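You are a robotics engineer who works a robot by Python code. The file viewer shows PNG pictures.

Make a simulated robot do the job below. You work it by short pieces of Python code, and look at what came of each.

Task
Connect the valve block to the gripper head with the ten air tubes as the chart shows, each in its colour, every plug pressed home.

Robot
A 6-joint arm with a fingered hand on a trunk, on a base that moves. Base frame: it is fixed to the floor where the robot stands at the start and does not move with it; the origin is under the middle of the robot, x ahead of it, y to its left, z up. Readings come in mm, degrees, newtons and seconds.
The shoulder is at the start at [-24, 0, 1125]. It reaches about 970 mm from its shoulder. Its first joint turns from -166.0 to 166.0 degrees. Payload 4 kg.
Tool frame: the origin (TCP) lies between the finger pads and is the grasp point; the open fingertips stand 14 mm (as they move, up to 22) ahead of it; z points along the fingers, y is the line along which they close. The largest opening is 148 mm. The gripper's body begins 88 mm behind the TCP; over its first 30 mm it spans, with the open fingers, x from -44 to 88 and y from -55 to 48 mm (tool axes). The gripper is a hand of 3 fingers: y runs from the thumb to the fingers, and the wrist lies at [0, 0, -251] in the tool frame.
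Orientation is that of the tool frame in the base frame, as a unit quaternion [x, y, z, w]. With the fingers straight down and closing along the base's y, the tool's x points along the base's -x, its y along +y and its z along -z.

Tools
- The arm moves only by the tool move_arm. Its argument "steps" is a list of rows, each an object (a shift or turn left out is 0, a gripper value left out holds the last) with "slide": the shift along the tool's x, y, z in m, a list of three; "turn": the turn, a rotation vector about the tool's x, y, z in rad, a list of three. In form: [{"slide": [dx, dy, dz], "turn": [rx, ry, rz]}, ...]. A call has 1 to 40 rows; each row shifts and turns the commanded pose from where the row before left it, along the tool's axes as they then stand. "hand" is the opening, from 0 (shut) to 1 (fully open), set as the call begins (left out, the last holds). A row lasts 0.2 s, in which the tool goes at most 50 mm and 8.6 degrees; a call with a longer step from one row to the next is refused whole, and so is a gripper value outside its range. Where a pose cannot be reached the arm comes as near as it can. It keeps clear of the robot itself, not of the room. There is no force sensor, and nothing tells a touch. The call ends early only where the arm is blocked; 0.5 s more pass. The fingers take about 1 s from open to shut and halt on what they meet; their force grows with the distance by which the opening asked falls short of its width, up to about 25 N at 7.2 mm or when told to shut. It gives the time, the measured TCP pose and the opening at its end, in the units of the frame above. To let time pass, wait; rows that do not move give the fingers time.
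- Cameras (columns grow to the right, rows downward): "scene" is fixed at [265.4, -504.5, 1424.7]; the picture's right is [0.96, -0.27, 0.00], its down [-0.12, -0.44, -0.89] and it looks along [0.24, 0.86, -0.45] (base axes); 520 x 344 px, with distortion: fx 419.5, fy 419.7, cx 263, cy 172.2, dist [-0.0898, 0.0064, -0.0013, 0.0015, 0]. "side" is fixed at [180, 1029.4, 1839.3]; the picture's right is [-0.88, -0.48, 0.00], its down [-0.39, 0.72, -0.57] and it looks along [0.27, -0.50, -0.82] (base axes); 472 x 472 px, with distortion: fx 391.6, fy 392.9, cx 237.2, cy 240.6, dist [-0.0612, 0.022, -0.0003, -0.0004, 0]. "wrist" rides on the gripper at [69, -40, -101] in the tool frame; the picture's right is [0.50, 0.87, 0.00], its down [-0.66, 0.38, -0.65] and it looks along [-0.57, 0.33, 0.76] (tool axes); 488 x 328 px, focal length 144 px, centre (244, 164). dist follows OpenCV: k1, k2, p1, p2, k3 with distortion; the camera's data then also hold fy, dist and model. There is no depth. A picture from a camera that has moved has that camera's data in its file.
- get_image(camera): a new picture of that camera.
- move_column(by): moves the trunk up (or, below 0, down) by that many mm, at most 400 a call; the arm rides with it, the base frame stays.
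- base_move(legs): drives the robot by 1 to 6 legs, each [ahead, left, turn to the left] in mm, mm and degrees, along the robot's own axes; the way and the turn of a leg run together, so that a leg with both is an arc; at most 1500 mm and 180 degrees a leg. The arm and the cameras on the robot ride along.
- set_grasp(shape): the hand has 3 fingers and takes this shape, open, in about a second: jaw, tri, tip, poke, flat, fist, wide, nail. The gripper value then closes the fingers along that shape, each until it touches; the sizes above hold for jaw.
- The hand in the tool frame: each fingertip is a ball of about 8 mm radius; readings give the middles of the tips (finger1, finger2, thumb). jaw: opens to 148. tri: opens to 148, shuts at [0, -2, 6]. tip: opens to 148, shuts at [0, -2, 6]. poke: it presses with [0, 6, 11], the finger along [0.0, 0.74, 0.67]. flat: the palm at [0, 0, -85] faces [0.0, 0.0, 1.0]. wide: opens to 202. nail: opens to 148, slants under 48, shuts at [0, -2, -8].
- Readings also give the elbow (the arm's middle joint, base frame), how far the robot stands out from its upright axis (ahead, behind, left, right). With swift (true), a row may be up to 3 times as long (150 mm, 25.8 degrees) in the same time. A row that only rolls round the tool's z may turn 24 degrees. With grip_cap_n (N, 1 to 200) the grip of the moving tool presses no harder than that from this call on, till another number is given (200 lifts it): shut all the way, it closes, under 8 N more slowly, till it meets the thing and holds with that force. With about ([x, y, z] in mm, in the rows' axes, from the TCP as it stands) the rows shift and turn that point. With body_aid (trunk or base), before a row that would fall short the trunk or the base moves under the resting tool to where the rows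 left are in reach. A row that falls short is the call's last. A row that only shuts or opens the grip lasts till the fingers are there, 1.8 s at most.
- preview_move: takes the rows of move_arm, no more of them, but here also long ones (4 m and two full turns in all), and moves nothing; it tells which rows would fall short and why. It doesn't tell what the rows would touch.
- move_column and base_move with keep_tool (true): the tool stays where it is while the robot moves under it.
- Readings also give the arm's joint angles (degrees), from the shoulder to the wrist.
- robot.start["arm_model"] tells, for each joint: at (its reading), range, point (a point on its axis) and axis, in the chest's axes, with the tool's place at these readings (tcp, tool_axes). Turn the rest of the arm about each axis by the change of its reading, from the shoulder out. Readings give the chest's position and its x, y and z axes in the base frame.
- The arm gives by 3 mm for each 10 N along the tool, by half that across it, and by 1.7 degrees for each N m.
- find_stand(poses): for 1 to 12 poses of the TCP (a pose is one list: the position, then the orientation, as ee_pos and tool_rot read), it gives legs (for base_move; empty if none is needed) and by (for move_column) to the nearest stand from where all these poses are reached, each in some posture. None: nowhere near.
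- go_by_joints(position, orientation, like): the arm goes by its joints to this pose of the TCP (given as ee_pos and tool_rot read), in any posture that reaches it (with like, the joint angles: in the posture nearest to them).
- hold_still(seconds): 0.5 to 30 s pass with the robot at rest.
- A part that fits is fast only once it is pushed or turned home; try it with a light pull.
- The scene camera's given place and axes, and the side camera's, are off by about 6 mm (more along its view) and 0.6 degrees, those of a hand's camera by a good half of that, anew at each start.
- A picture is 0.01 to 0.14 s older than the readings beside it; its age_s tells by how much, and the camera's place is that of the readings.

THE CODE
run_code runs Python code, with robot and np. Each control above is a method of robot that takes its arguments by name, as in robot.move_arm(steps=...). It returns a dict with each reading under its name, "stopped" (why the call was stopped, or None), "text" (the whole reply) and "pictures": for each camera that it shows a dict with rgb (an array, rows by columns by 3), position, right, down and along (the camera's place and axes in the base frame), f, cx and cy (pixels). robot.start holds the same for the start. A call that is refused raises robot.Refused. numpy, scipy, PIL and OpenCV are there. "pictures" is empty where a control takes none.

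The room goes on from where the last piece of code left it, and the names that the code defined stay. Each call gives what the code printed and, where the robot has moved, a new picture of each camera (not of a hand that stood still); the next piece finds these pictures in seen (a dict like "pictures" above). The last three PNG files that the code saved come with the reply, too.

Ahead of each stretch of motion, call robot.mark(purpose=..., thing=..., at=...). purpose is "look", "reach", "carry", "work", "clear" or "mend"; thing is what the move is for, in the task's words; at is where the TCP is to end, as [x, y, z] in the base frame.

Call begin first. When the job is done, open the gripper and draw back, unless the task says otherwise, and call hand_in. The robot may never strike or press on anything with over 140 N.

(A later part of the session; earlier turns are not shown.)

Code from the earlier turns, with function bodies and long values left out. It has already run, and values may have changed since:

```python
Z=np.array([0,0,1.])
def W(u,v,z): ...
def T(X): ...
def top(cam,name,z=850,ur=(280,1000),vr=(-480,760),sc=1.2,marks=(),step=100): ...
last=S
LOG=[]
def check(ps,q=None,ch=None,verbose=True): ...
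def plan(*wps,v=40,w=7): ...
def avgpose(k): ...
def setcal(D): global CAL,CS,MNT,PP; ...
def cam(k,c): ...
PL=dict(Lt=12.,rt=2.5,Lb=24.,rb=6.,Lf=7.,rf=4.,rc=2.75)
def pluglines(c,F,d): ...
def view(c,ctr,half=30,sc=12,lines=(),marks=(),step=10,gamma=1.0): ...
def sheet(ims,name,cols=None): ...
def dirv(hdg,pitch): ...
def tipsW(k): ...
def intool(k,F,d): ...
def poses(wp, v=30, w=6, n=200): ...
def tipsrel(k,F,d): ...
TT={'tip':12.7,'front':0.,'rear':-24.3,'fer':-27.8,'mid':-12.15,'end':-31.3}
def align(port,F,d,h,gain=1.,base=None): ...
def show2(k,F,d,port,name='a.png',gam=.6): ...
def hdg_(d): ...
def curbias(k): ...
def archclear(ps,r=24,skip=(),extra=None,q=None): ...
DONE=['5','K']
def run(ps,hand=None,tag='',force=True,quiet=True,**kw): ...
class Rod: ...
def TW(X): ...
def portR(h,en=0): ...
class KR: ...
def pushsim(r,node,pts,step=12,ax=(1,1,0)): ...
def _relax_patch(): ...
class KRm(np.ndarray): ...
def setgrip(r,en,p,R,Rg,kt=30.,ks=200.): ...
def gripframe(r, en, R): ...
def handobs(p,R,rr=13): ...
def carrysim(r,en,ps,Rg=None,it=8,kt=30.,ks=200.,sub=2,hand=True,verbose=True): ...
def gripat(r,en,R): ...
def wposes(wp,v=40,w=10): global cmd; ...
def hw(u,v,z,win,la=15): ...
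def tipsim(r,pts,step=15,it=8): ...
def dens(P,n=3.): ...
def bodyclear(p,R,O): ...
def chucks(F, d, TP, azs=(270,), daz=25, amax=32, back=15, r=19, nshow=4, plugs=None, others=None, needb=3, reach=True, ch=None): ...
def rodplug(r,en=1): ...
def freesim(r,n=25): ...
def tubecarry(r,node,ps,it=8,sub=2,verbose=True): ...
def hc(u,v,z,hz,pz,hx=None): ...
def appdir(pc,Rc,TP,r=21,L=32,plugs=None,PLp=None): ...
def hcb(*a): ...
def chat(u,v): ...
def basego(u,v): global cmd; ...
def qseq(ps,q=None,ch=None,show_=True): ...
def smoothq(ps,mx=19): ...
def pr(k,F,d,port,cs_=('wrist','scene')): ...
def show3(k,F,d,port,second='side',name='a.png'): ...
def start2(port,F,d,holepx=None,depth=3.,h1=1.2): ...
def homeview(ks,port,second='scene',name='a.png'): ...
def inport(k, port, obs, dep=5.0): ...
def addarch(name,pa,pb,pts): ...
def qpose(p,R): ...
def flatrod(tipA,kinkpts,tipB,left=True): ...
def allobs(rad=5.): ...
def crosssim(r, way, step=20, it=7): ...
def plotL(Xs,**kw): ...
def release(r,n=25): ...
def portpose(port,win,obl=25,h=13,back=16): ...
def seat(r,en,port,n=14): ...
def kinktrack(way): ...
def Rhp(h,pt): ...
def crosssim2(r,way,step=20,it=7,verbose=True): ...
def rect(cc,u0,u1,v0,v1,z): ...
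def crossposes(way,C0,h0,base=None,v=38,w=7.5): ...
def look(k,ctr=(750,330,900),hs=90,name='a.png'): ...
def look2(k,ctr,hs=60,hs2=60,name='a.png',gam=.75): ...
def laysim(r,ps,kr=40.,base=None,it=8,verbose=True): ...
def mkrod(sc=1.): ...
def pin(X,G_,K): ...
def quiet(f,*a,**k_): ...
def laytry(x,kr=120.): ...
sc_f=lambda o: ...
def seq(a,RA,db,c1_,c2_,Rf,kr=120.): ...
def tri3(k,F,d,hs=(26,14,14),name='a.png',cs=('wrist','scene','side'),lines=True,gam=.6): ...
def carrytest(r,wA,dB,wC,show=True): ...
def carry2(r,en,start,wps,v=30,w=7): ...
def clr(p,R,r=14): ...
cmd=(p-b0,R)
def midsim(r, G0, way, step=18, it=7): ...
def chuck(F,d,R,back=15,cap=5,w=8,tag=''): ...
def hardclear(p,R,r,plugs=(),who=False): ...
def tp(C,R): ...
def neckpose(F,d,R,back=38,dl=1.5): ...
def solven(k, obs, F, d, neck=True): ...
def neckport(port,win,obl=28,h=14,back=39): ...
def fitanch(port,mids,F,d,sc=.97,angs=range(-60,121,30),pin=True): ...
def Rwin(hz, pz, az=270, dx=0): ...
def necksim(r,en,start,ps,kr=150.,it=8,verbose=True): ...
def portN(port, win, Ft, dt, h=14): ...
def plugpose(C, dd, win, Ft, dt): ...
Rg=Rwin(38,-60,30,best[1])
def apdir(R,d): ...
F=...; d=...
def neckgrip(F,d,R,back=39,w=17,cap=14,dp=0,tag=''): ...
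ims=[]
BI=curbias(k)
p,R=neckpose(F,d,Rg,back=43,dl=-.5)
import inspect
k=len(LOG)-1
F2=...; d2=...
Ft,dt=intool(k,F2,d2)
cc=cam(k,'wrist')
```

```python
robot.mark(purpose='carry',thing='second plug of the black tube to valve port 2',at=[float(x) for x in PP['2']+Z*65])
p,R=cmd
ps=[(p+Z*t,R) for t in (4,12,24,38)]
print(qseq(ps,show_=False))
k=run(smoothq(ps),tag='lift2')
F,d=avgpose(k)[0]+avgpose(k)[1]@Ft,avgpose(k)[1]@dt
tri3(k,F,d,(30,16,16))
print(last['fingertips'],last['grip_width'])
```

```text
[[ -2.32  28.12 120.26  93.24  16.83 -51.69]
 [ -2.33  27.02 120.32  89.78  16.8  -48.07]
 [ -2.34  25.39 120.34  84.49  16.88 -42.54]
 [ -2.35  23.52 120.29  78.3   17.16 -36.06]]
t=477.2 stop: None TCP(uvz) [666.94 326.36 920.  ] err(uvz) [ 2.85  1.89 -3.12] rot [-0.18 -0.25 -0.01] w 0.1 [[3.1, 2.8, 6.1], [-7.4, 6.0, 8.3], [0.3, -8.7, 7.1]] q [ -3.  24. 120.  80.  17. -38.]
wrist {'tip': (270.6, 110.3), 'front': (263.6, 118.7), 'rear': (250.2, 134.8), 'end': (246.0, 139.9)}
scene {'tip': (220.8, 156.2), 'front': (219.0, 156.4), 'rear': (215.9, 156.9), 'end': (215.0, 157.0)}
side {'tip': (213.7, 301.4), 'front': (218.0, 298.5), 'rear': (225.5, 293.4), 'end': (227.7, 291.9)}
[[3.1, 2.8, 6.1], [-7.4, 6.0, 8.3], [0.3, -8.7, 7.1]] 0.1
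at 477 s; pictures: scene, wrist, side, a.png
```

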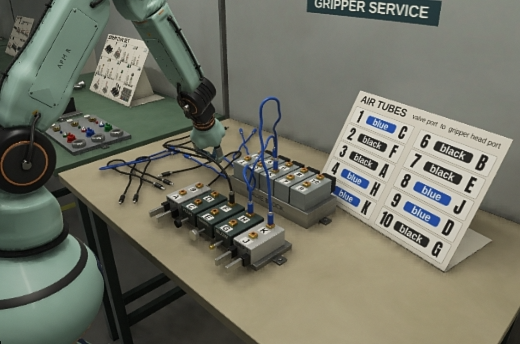

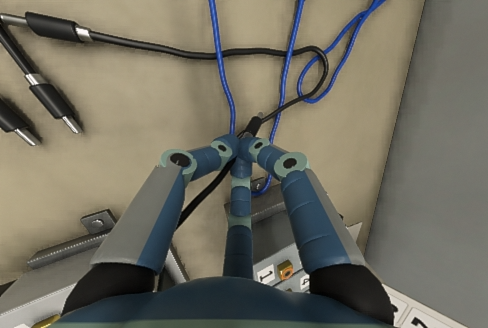

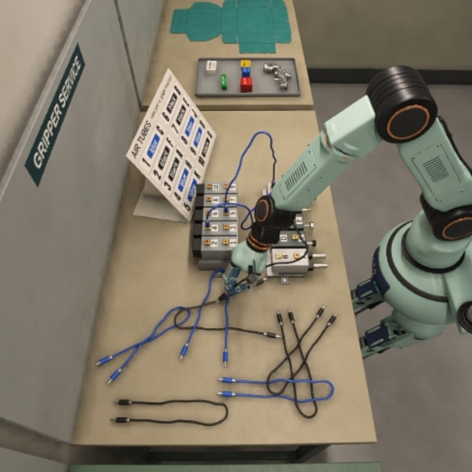

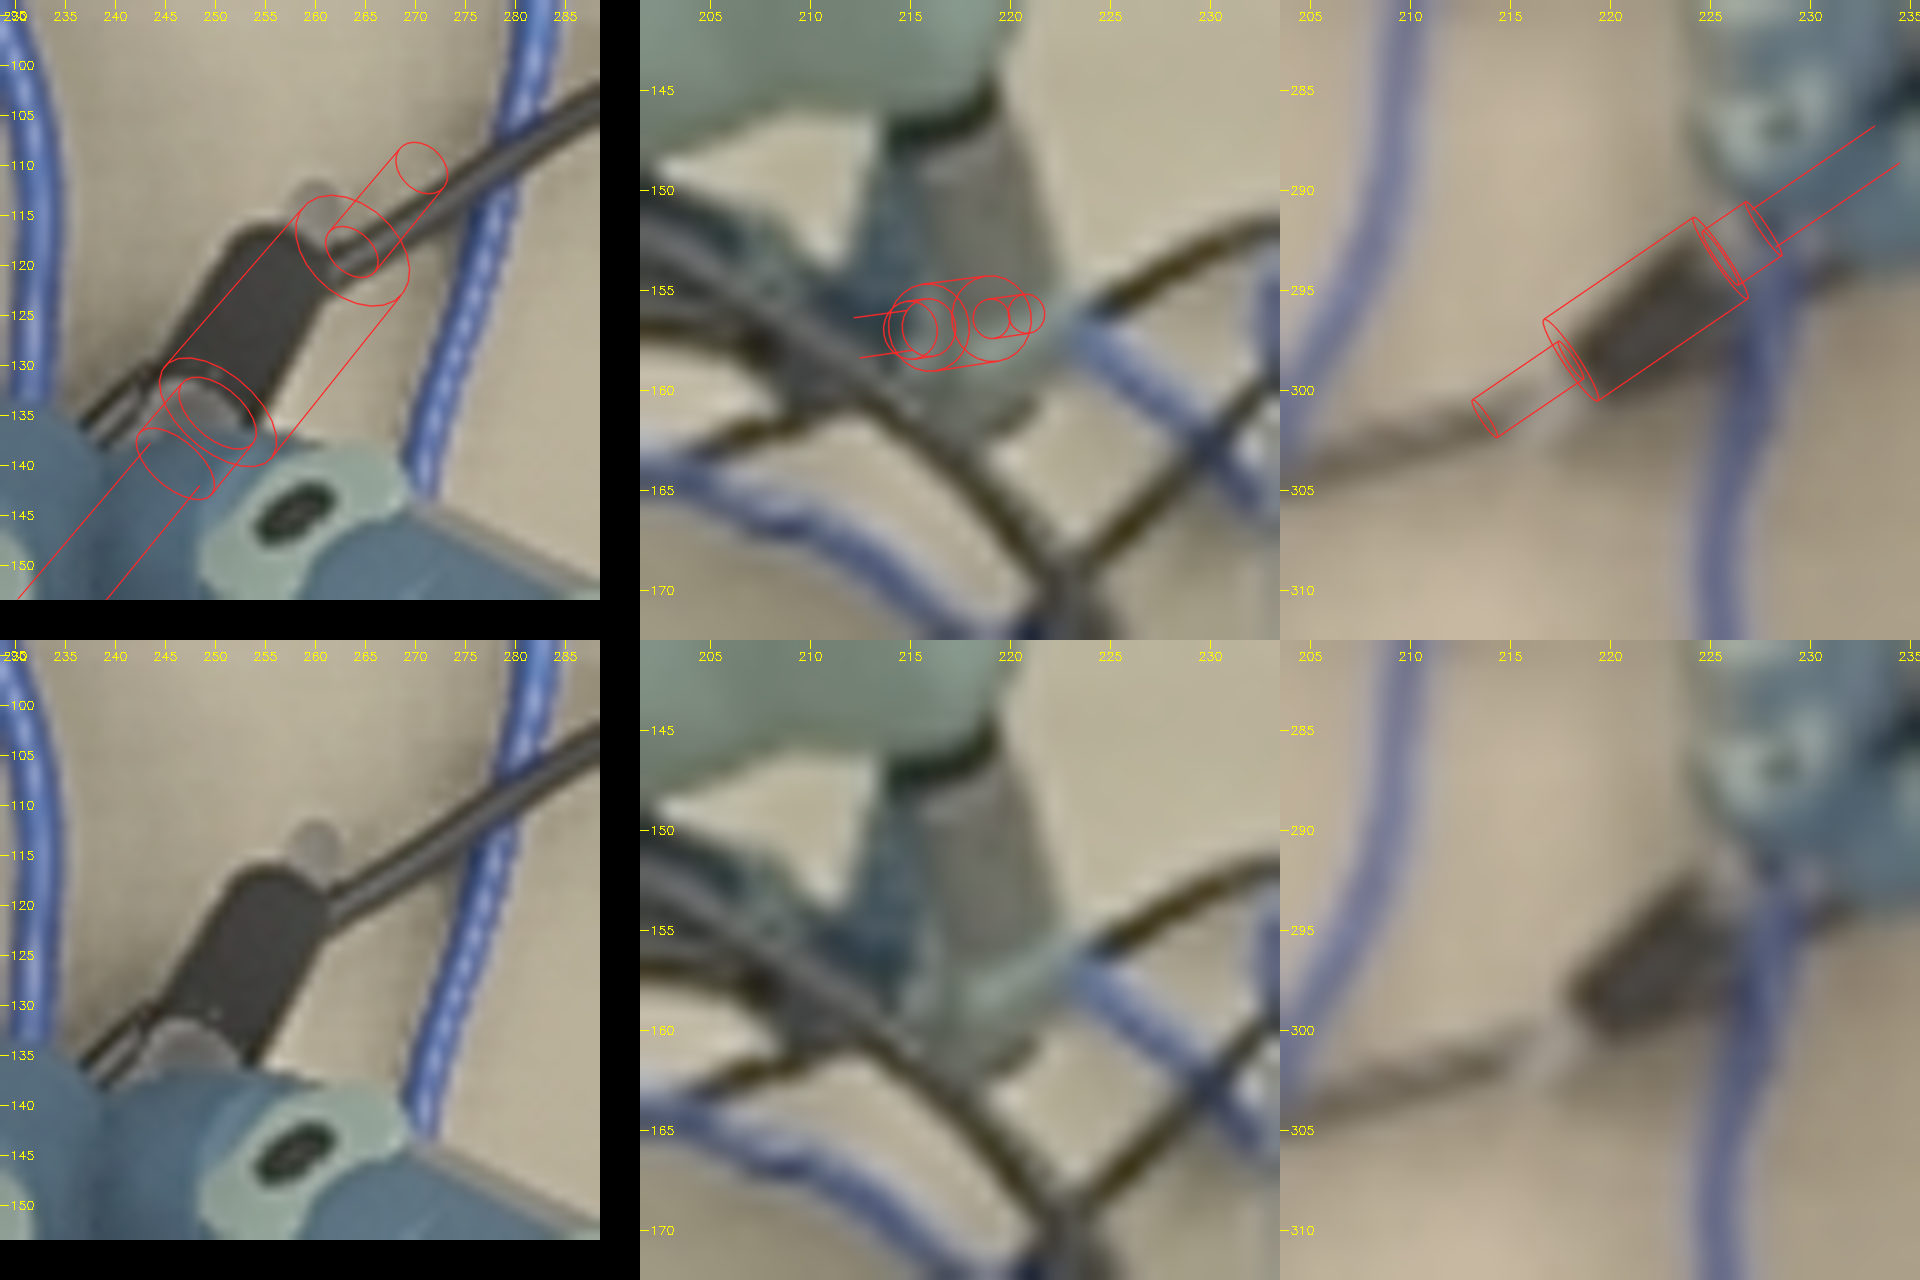

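```python
F,d=solven(k,[('wrist','tip',(260.2,113.8)),('wrist','front',(255.7,121.3)),('wrist','rear',(247.3,135.2)),('side','tip',(216,302.3),.6),('side','fer',(226,292.3),.6)],F,d)
print(T(F),hdg_(d),np.degrees(np.arcsin(d[2]))); Ft,dt=intool(k,F,d); tipsrel(k,F,d)
tri3(k,F,d,(30,16,16))
for win in (190,200,210,220,230,240,250):
    p,R=portN('2',win,Ft,dt,h=15)
    o=qseq([(p-BI,R)],show_=False)
    ok=check([(p-BI,R)],verbose=False)
    print(win,o.round(0),ok[0],hardclear(p-Z*29,R,8,DONE,True),archclear([(p-Z*29,R)],8))
```

```text
res [-0.3  0.3  0.4 -0.3  0.4  0.7 -0.2  0.8  1.1  1.3  0.5 -0.3  0. ] back 46.4
[702.27 346.11 885.52] 29.19630491711356 -35.44569653032458
in tool F [15.61  9.68 49.26] d [0.36 0.23 0.91] a' 65 az 33
tips: dist to axis [5.5 9.6 7.7] along [-45.1 -46.1 -47.9]
wrist {'tip': (260.1, 113.9), 'front': (255.9, 121.1), 'rear': (247.5, 135.5), 'end': (244.8, 140.2)}
scene {'tip': (220.3, 161.2), 'front': (218.8, 160.3), 'rear': (216.1, 158.7), 'end': (215.3, 158.3)}
side {'tip': (215.9, 302.8), 'front': (219.5, 299.5), 'rear': (225.8, 293.9), 'end': (227.6, 292.2)}
190 [[  1.  57.  30.  -5. 110.  45.]] True (33.0, 'plug4', 'f1.3') [23]
200 [[ -1.  55.  35.  -9. 107.  37.]] True (33.4, 'plug4', 'f1.2') [26]
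210 [[ -2.  52.  40. -12. 103.  29.]] True (34.1, 'plug4', 'f1.1') [29]
220 [[ -4.  49.  46. -15.  98.  21.]] True (34.8, 'plug4', 'f1.0') [32]
230 [[ -5.  46.  52. -18.  93.  14.]] True (35.1, '2', 'f0.0') [34]
240 [[ -6.  42.  58. -21.  87.   7.]] True (35.1, '2', 'f0.0') [36]
250 [[ -7.  39.  65. -23.  81.   0.]] True (35.1, '2', 'f0.0') [38]
at 477 s; pictures: a.png
```

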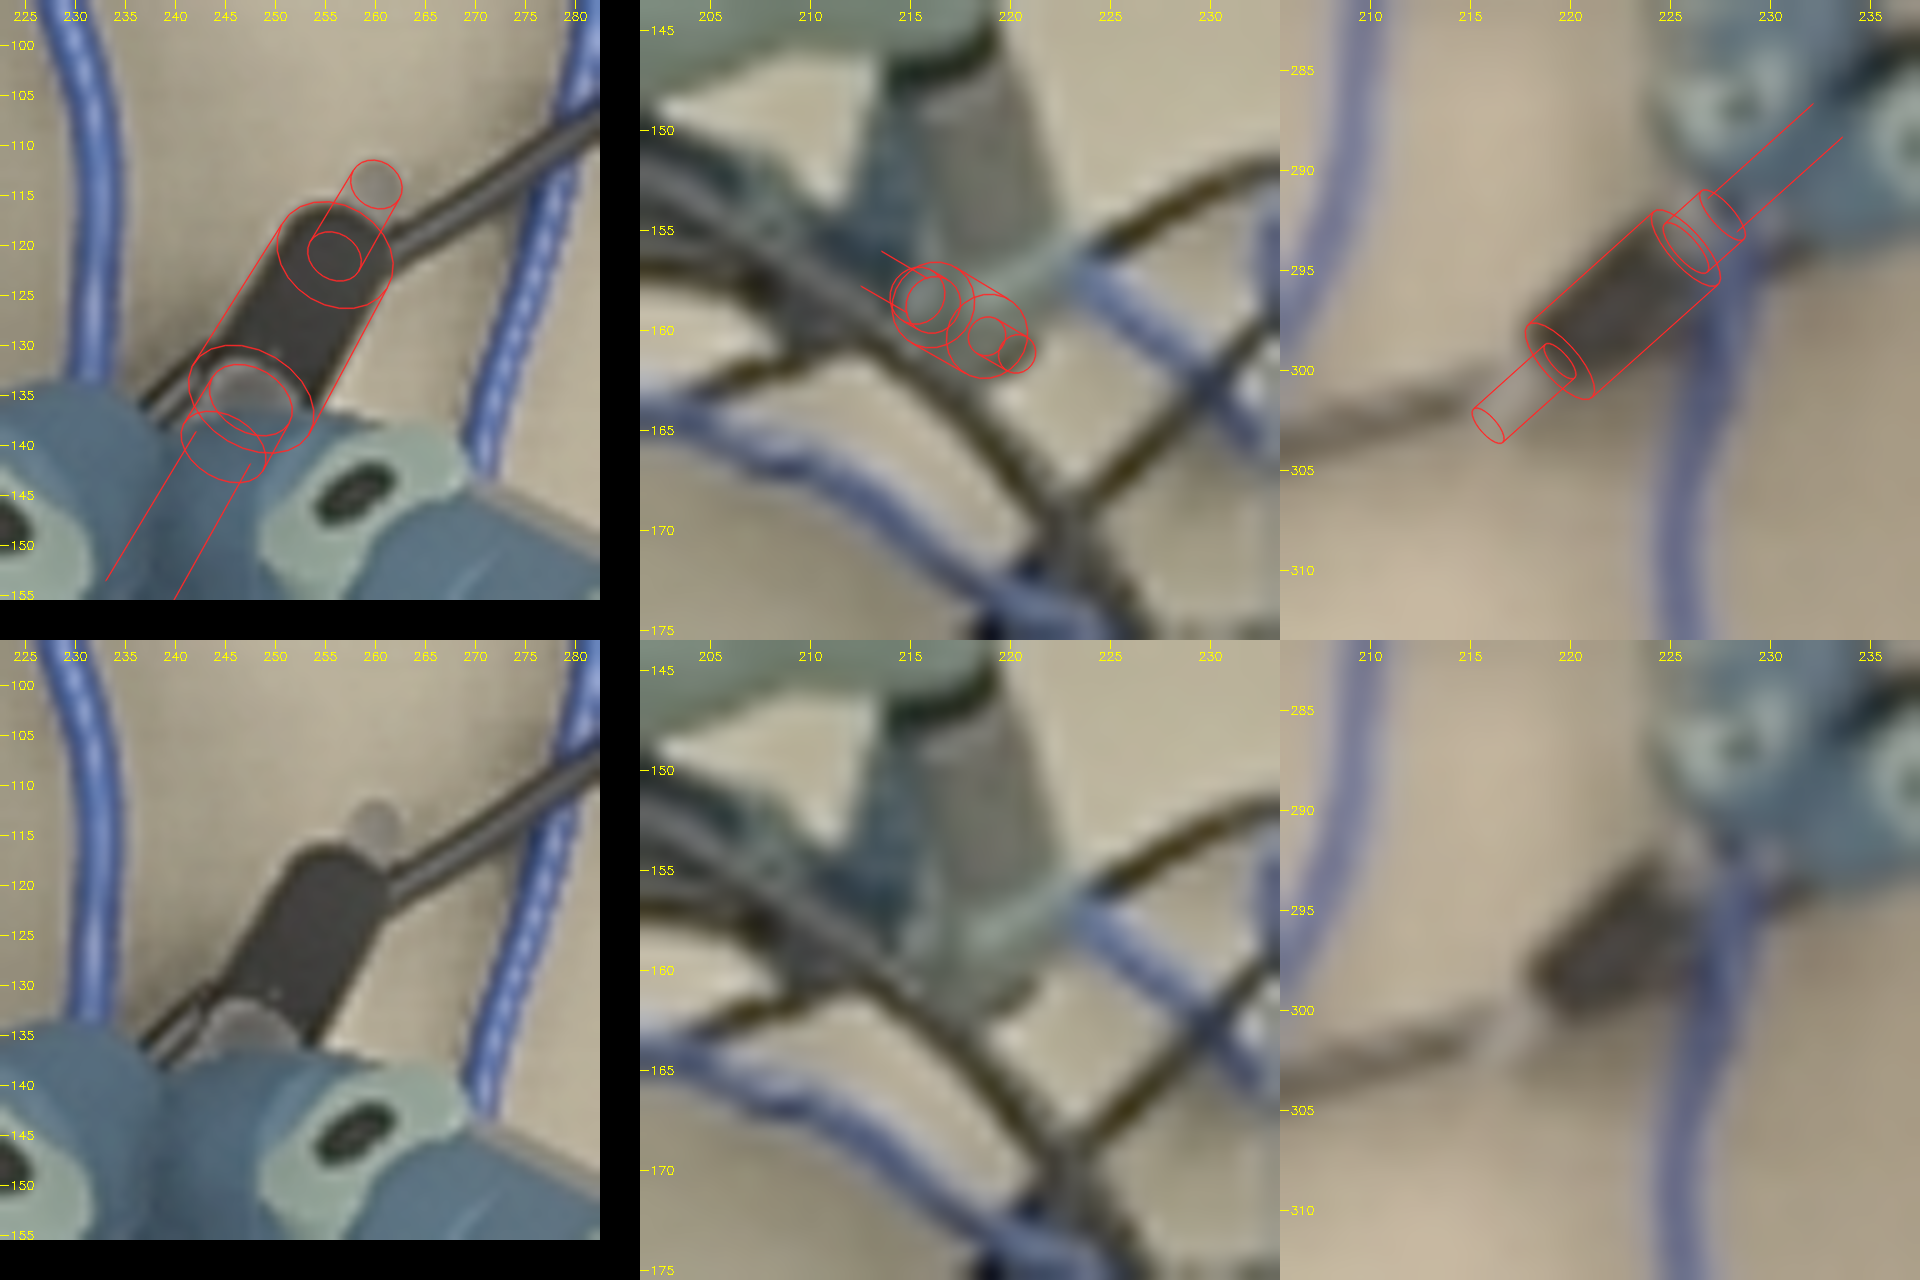

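```python
wp=[plugpose(W(718,318,935),dirv(24,-45),209,Ft,dt),plugpose(W(735,255,990),dirv(18,-68),213,Ft,dt),portN('2',217,Ft,dt,h=16)]
wp=[(p-BI,R) for p,R in wp]
ps=smoothq(poses(wp,v=24,w=5))
print(len(ps)); o=qseq(ps,show_=False); print(o.round(0))
print([hardclear(p,R,8,DONE) .round() for p,R in ps]); print(archclear(ps,8))
print([T(p+BI+R@(Ft+14*dt)).round().tolist() for p,R in ps])
```

```text
17
[[ -3.  22. 120.  69.  16. -28.]
 [ -4.  21. 119.  58.  15. -17.]
 [ -4.  21. 118.  45.  15.  -6.]
 [ -5.  20. 116.  33.  16.   6.]
 [ -6.  19. 115.  22.  18.  16.]
 [ -6.  19. 111.   8.  24.  28.]
 [ -6.  19. 105.   1.  32.  33.]
 [ -6.  20.  99.  -3.  41.  35.]
 [ -6.  22.  93.  -5.  50.  35.]
 [ -6.  24.  87.  -7.  58.  35.]
 [ -5.  28.  80.  -8.  65.  34.]
 [ -5.  32.  74.  -9.  72.  32.]
 [ -4.  36.  67. -10.  79.  30.]
 [ -4.  40.  60. -11.  86.  28.]
 [ -4.  45.  52. -13.  93.  26.]
 [ -3.  48.  47. -14.  98.  24.]
 [ -3.  50.  44. -14.  99.  23.]]
[np.float64(30.0), np.float64(33.0), np.float64(37.0), np.float64(43.0), np.float64(50.0), np.float64(62.0), np.float64(70.0), np.float64(77.0), np.float64(84.0), np.float64(90.0), np.float64(90.0), np.float64(86.0), np.float64(83.0), np.float64(74.0), np.float64(65.0), np.float64(59.0), np.float64(56.0)]
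[110, 111, 111, 112, 114, 108, 98, 92, 88, 86, 81, 75, 67, 59, 50, 44, 42]
[[715.0, 348.0, 883.0], [717.0, 344.0, 890.0], [719.0, 341.0, 897.0], [721.0, 336.0, 904.0], [723.0, 332.0, 911.0], [728.0, 321.0, 927.0], [732.0, 308.0, 942.0], [735.0, 295.0, 957.0], [737.0, 283.0, 968.0], [739.0, 270.0, 975.0], [740.0, 257.0, 977.0], [740.0, 245.0, 976.0], [740.0, 233.0, 974.0], [740.0, 221.0, 972.0], [739.0, 210.0, 969.0], [739.0, 203.0, 966.0], [738.0, 200.0, 965.0]]
at 477 s; pictures: none, as the robot has not moved
```

```python
k=run(ps,tag='to2')
p,R=avgpose(k); F,d=p+R@Ft,R@dt
show2(k,F,d,'2'); pr(k,F,d,'2',('wrist','scene','side'))
```

```text
t=480.8 stop: None TCP(uvz) [ 741.72  203.79 1032.6 ] err(uvz) [ 4.9   1.61 -4.12] rot [ 0.11 -0.07  0.08] w 0.1 [[3.1, 2.8, 6.1], [-7.4, 6.0, 8.3], [0.3, -8.7, 7.1]] q [ -3.  51.  42. -14. 100.  23.]
wrist {'tip': (260.1, 113.9), 'front': (255.9, 121.1), 'rear': (247.5, 135.5), 'end': (244.8, 140.2)} hole [264.6 107.6]
scene {'tip': (260.5, 146.1), 'front': (260.5, 141.4), 'rear': (260.5, 133.2), 'end': (260.5, 130.8)} hole [261.  151.3]
side {'tip': (206.2, 238.4), 'front': (205.9, 235.4), 'rear': (205.3, 230.1), 'end': (205.1, 228.5)} hole [206.4 241.4]
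at 481 s; pictures: scene, wrist, side, a.png
```

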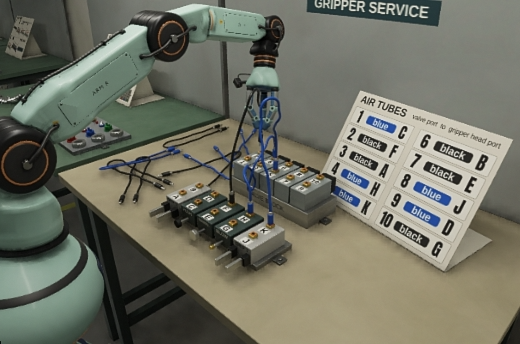

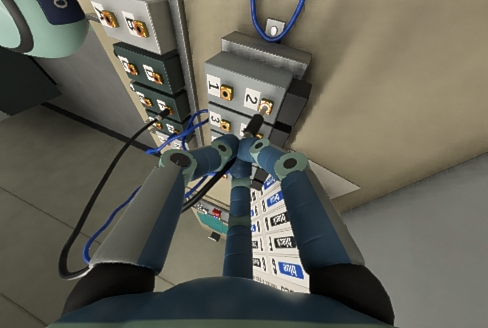

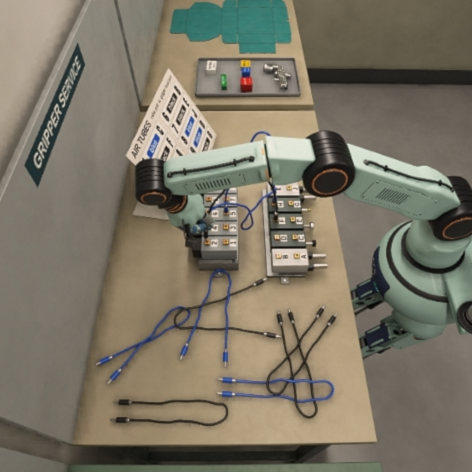

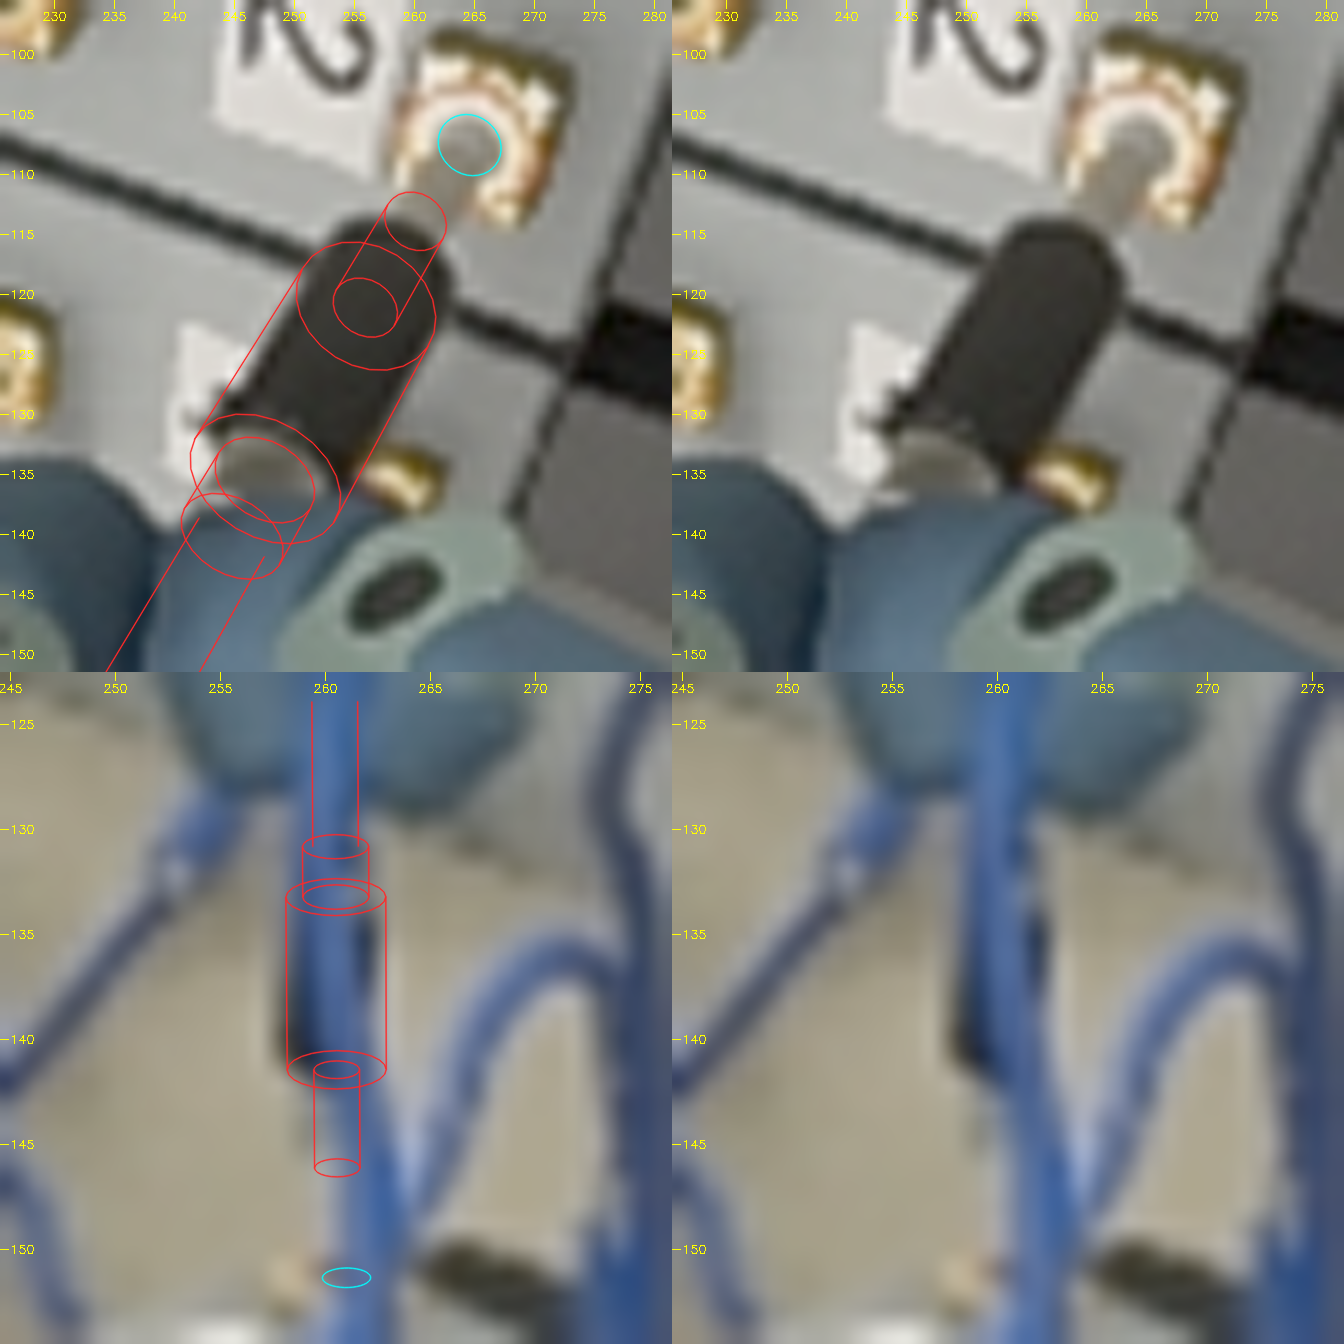

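```python
F,d=solven(k,[('wrist','front',(257.8,118.9)),('wrist','tip',(262.7,110.8),1.),('wrist','rear',(248.2,135.0)),('scene','front',(260.1,141.2),.4),('scene','rear',(260.2,133),.6)],F,d)
print(T(F)-T(PP['2']),T(d)); Ft,dt=intool(k,F,d)
tri3(k,F,d,(20,12,12))
```

```text
res [-0.1  0.1 -0.1  0.1  0.3 -0.2 -0.2 -0.4  0.3  0.3  0.3  0.4  0. ] back 46.7
[ 0.72  4.2  29.57] [ 0.03  0.1  -0.99]
in tool F [18.95  9.7  48.13] d [0.45 0.22 0.87] a' 60 az 26
wrist {'tip': (262.6, 110.9), 'front': (257.8, 119.0), 'rear': (248.3, 134.9), 'end': (245.3, 140.0)}
scene {'tip': (259.8, 145.5), 'front': (260.0, 141.0), 'rear': (260.4, 133.2), 'end': (260.5, 130.9)}
side {'tip': (205.5, 239.8), 'front': (205.4, 236.5), 'rear': (205.1, 230.5), 'end': (205.0, 228.7)}
at 481 s; pictures: a.png
```

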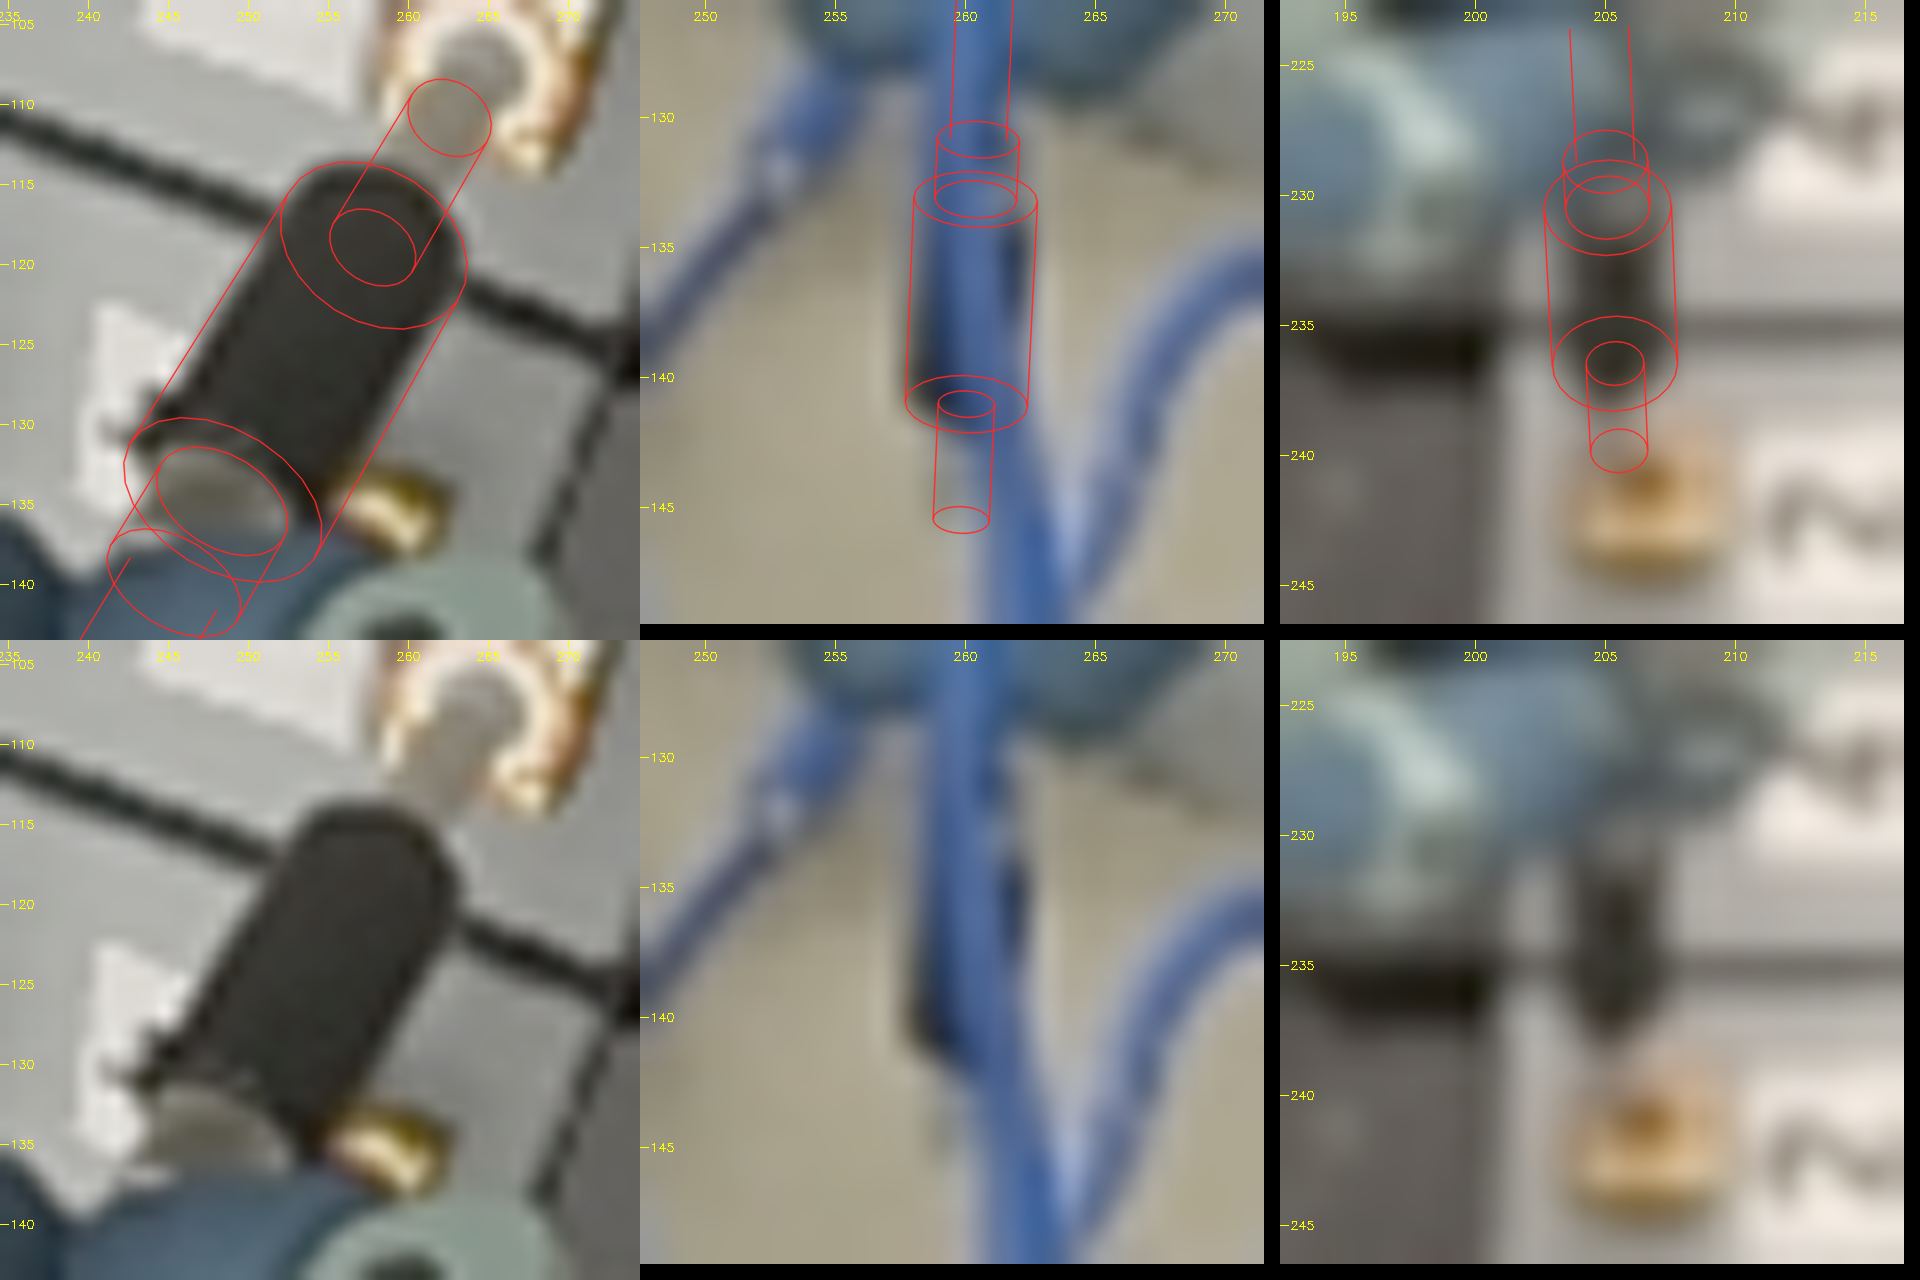

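```python
cc=cam(k,'wrist'); hs=cc.onz(np.array([264.4,108.2]),PP['2'][2]); print(T(hs)-T(PP['2']))
p,R=align('2',F,d,3,.85); p=p+.6*(hs-PP['2'])
robot.mark(purpose='work',thing='press the black plug into port 2',at=[float(x) for x in p-Z*20])
k=run(plan((p,R),v=7,w=2.5),tag='align2')
p,R=avgpose(k); F,d=p+R@Ft,R@dt
print(T(F+14*d)-T(PP['2']),T(d)); show3(k,F,d,'2')
```

```text
[-0.01 -0.84  0.  ]
t=482.0 stop: None TCP(uvz) [ 742.44  203.84 1019.9 ] err(uvz) [ 4.86  1.69 -4.24] rot [-0.03 -0.04  0.01] w 0.1 [[3.1, 2.8, 6.1], [-7.4, 6.0, 8.3], [0.3, -8.7, 7.1]] q [ -5.  54.  40. -18. 102.  26.]
[0.1  0.06 3.37] [ 0.    0.01 -1.  ]
wrist {'tip': (262.6, 110.9), 'front': (257.8, 119.0), 'rear': (248.3, 134.9), 'end': (245.3, 140.0)} hole [263.5 109.1]
side {'tip': (206.3, 240.7), 'front': (206.0, 237.7), 'rear': (205.4, 232.5), 'end': (205.2, 230.9)} hole [206.4 241.4]
at 482 s; pictures: scene, wrist, side, a.png
```

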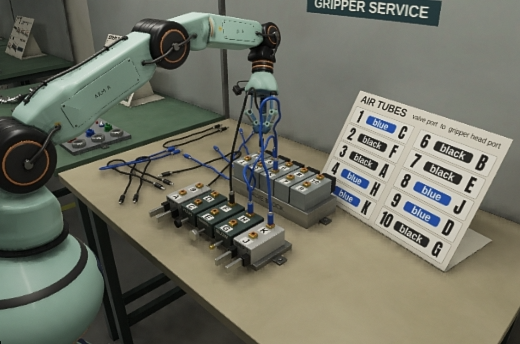

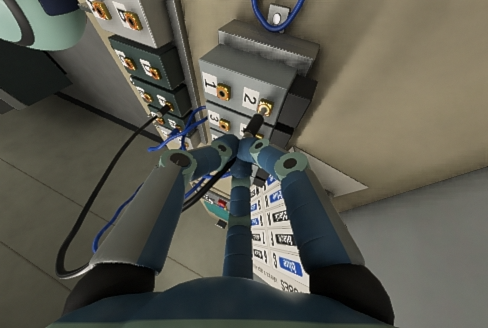

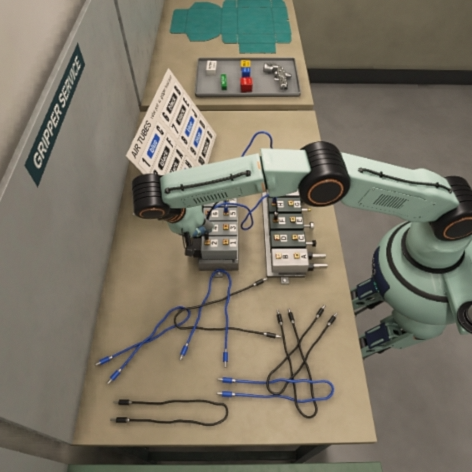

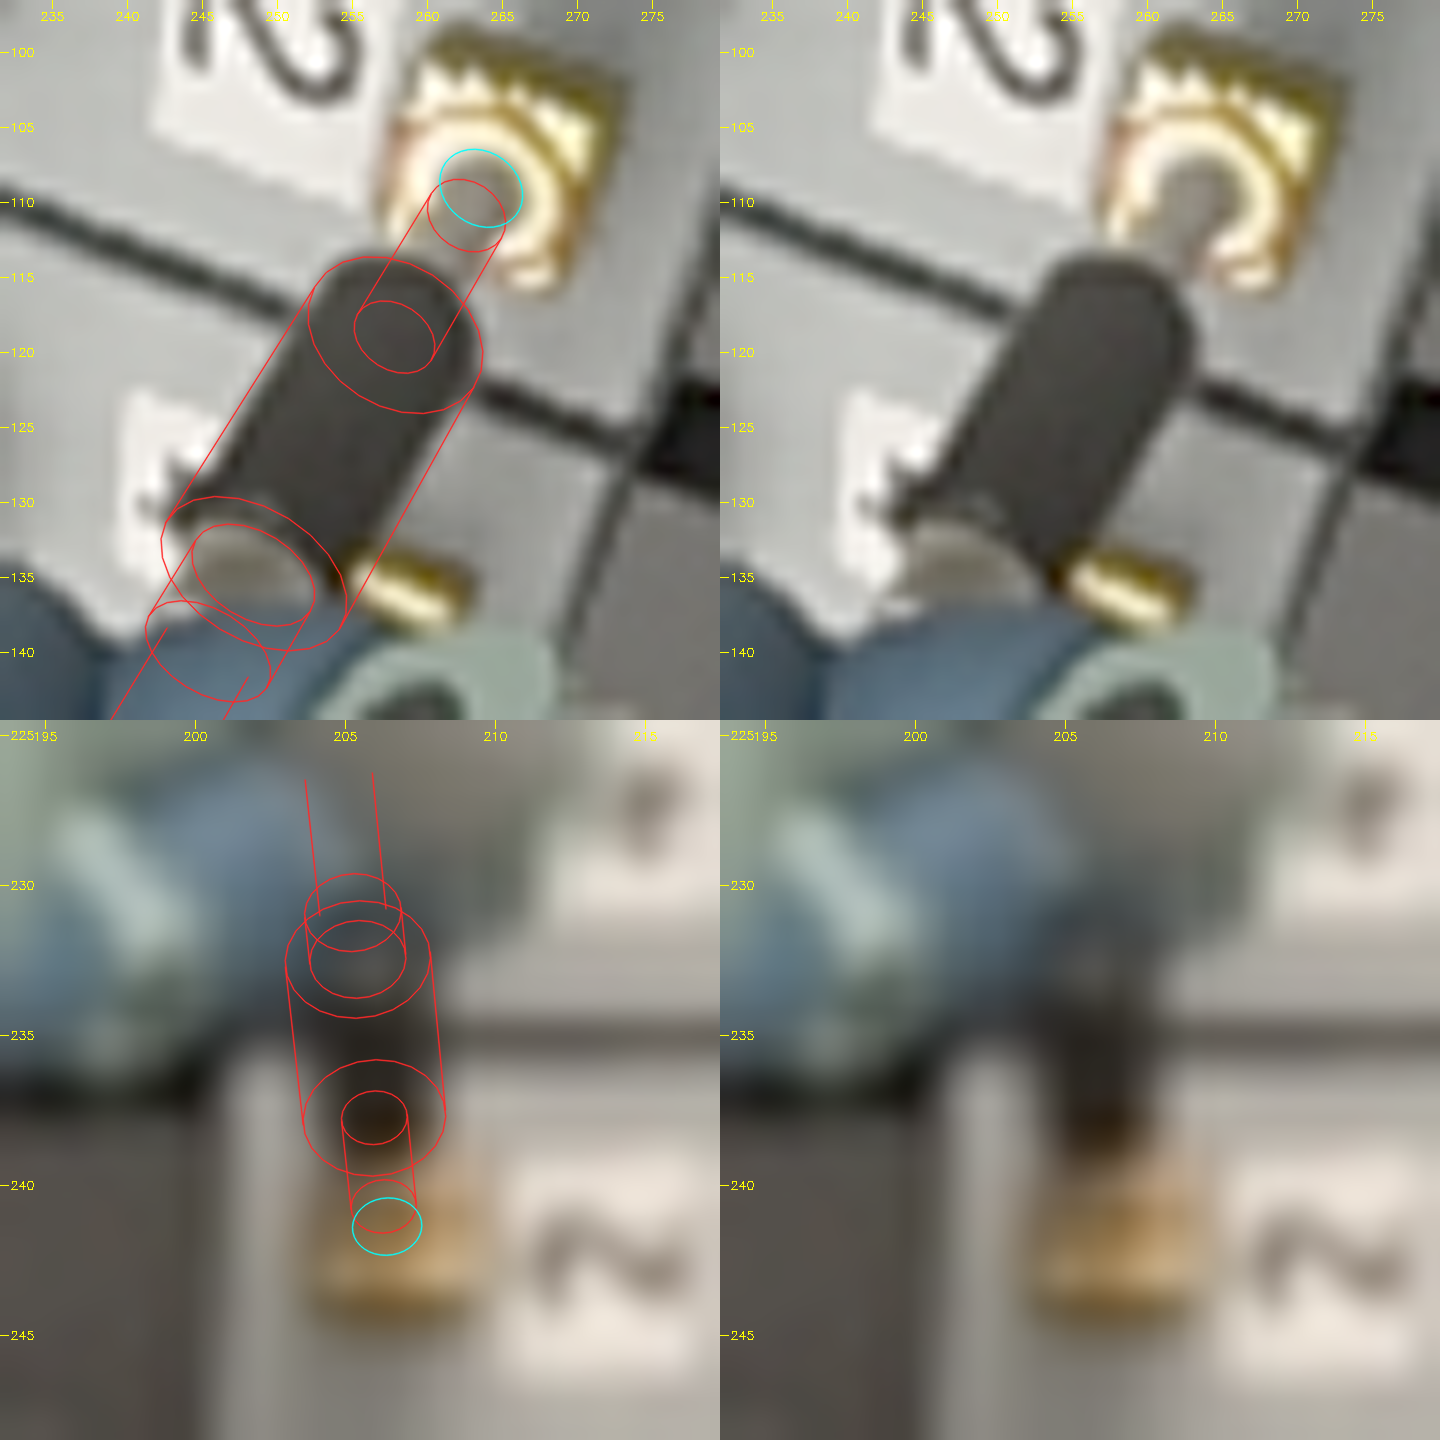

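```python
BI0=curbias(k); p,R=cmd; p=p+W(0,-.7,0)
k=run([(p-Z*t,R) for t in (1.5,3.5,6,8.3)],tag='in2'); print('give',T(curbias(k)-BI0).round(1))
p,R=avgpose(k); F,d=p+R@Ft,R@dt; print(T(F+14*d)-T(PP['2'])); show3(k,F,d,'2')
```

```text
t=483.1 stop: None TCP(uvz) [ 740.65  202.09 1014.6 ] err(uvz) [ 3.07  0.64 -1.24] rot [-0.03 -0.04  0.01] w 0.1 [[3.1, 2.8, 6.1], [-7.4, 6.0, 8.3], [0.3, -8.7, 7.1]] q [ -5.  54.  40. -18. 101.  26.]
give [-0.9 -0.8  3.7]
[-0.76 -1.47 -1.21]
wrist {'tip': (262.6, 110.9), 'front': (257.8, 119.0), 'rear': (248.3, 134.9), 'end': (245.3, 140.0)} hole [263.1 110.7]
side {'tip': (206.7, 241.2), 'front': (206.4, 238.2), 'rear': (205.9, 233.0), 'end': (205.7, 231.4)} hole [206.4 241.4]
at 483 s; pictures: scene, wrist, side, a.png
```

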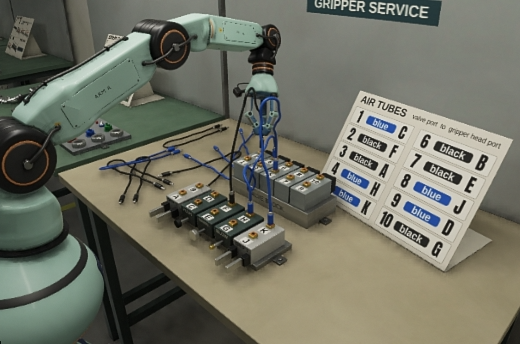

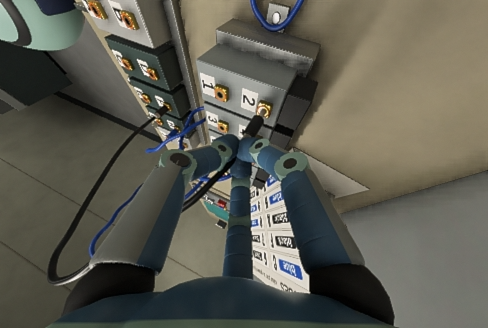

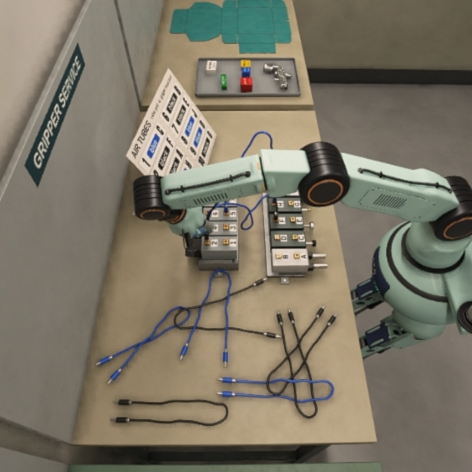

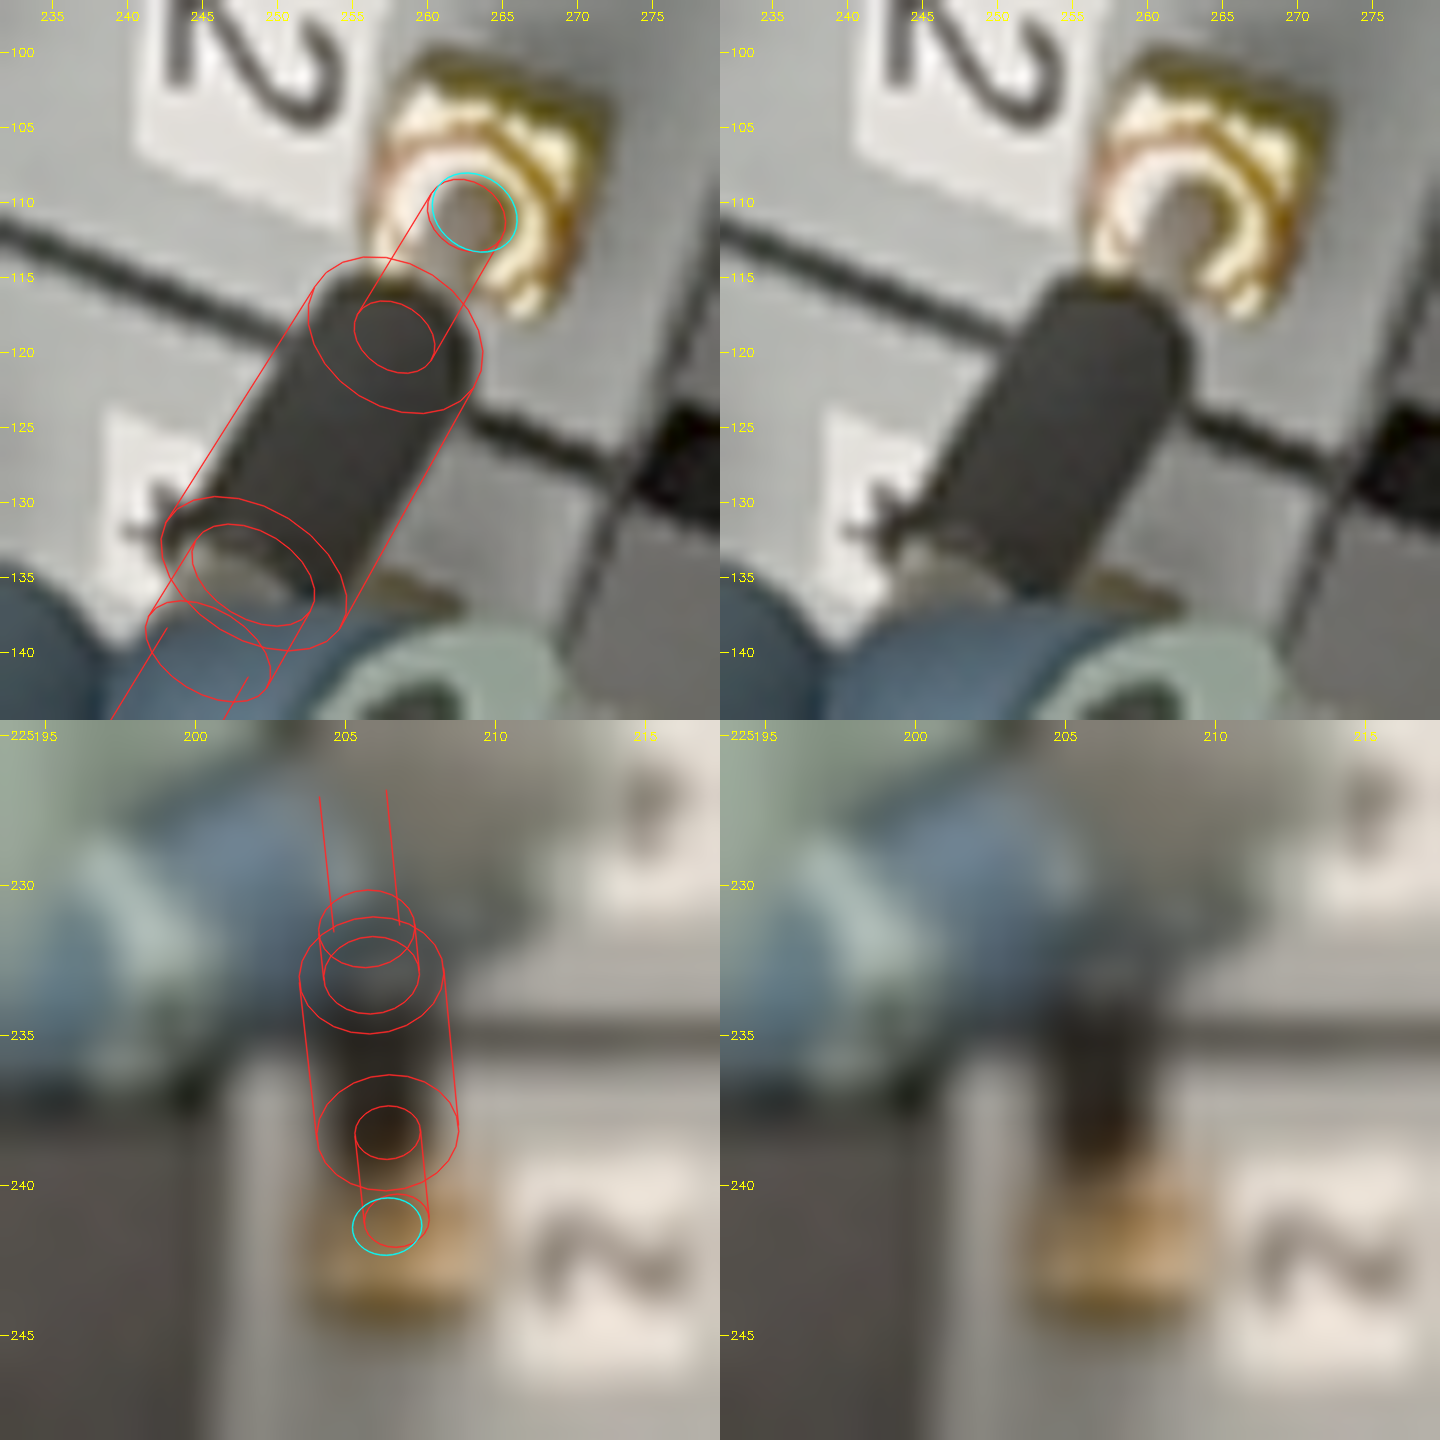

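```python
cc=cam(k,'wrist'); z0=PP['2'][2]
for px in [(263.0,111.0),(262.0,112.0),(262.4,112.2)]: print(px,(T(cc.onz(np.array(px),z0))-T(PP['2'])).round(2))
print((T(cc.onz(np.array((257.2,120.1)),z0+14))-T(PP['2'])).round(2),(T(cc.onz(np.array((247.3,136.5)),z0+38.3))-T(PP['2'])).round(2))
ims=[view(cam(kk,'wrist'),(262,112),10,48,gamma=1.3,step=2) for kk in (k-1,k)]
sheet(ims,'a.png',2)
print(T(cc.p)-T(PP['2']))
```

```text
(263.0, 111.0) [-0.01 -0.43  0.  ]
(262.0, 112.0) [-0.81 -2.12  0.  ]
(262.4, 112.2) [-0.33 -2.18  0.  ]
[-0.85 -2.2  14.  ] [-1.3  -3.24 38.3 ]
[ 24.62 103.71 127.07]
at 483 s; pictures: a.png
```

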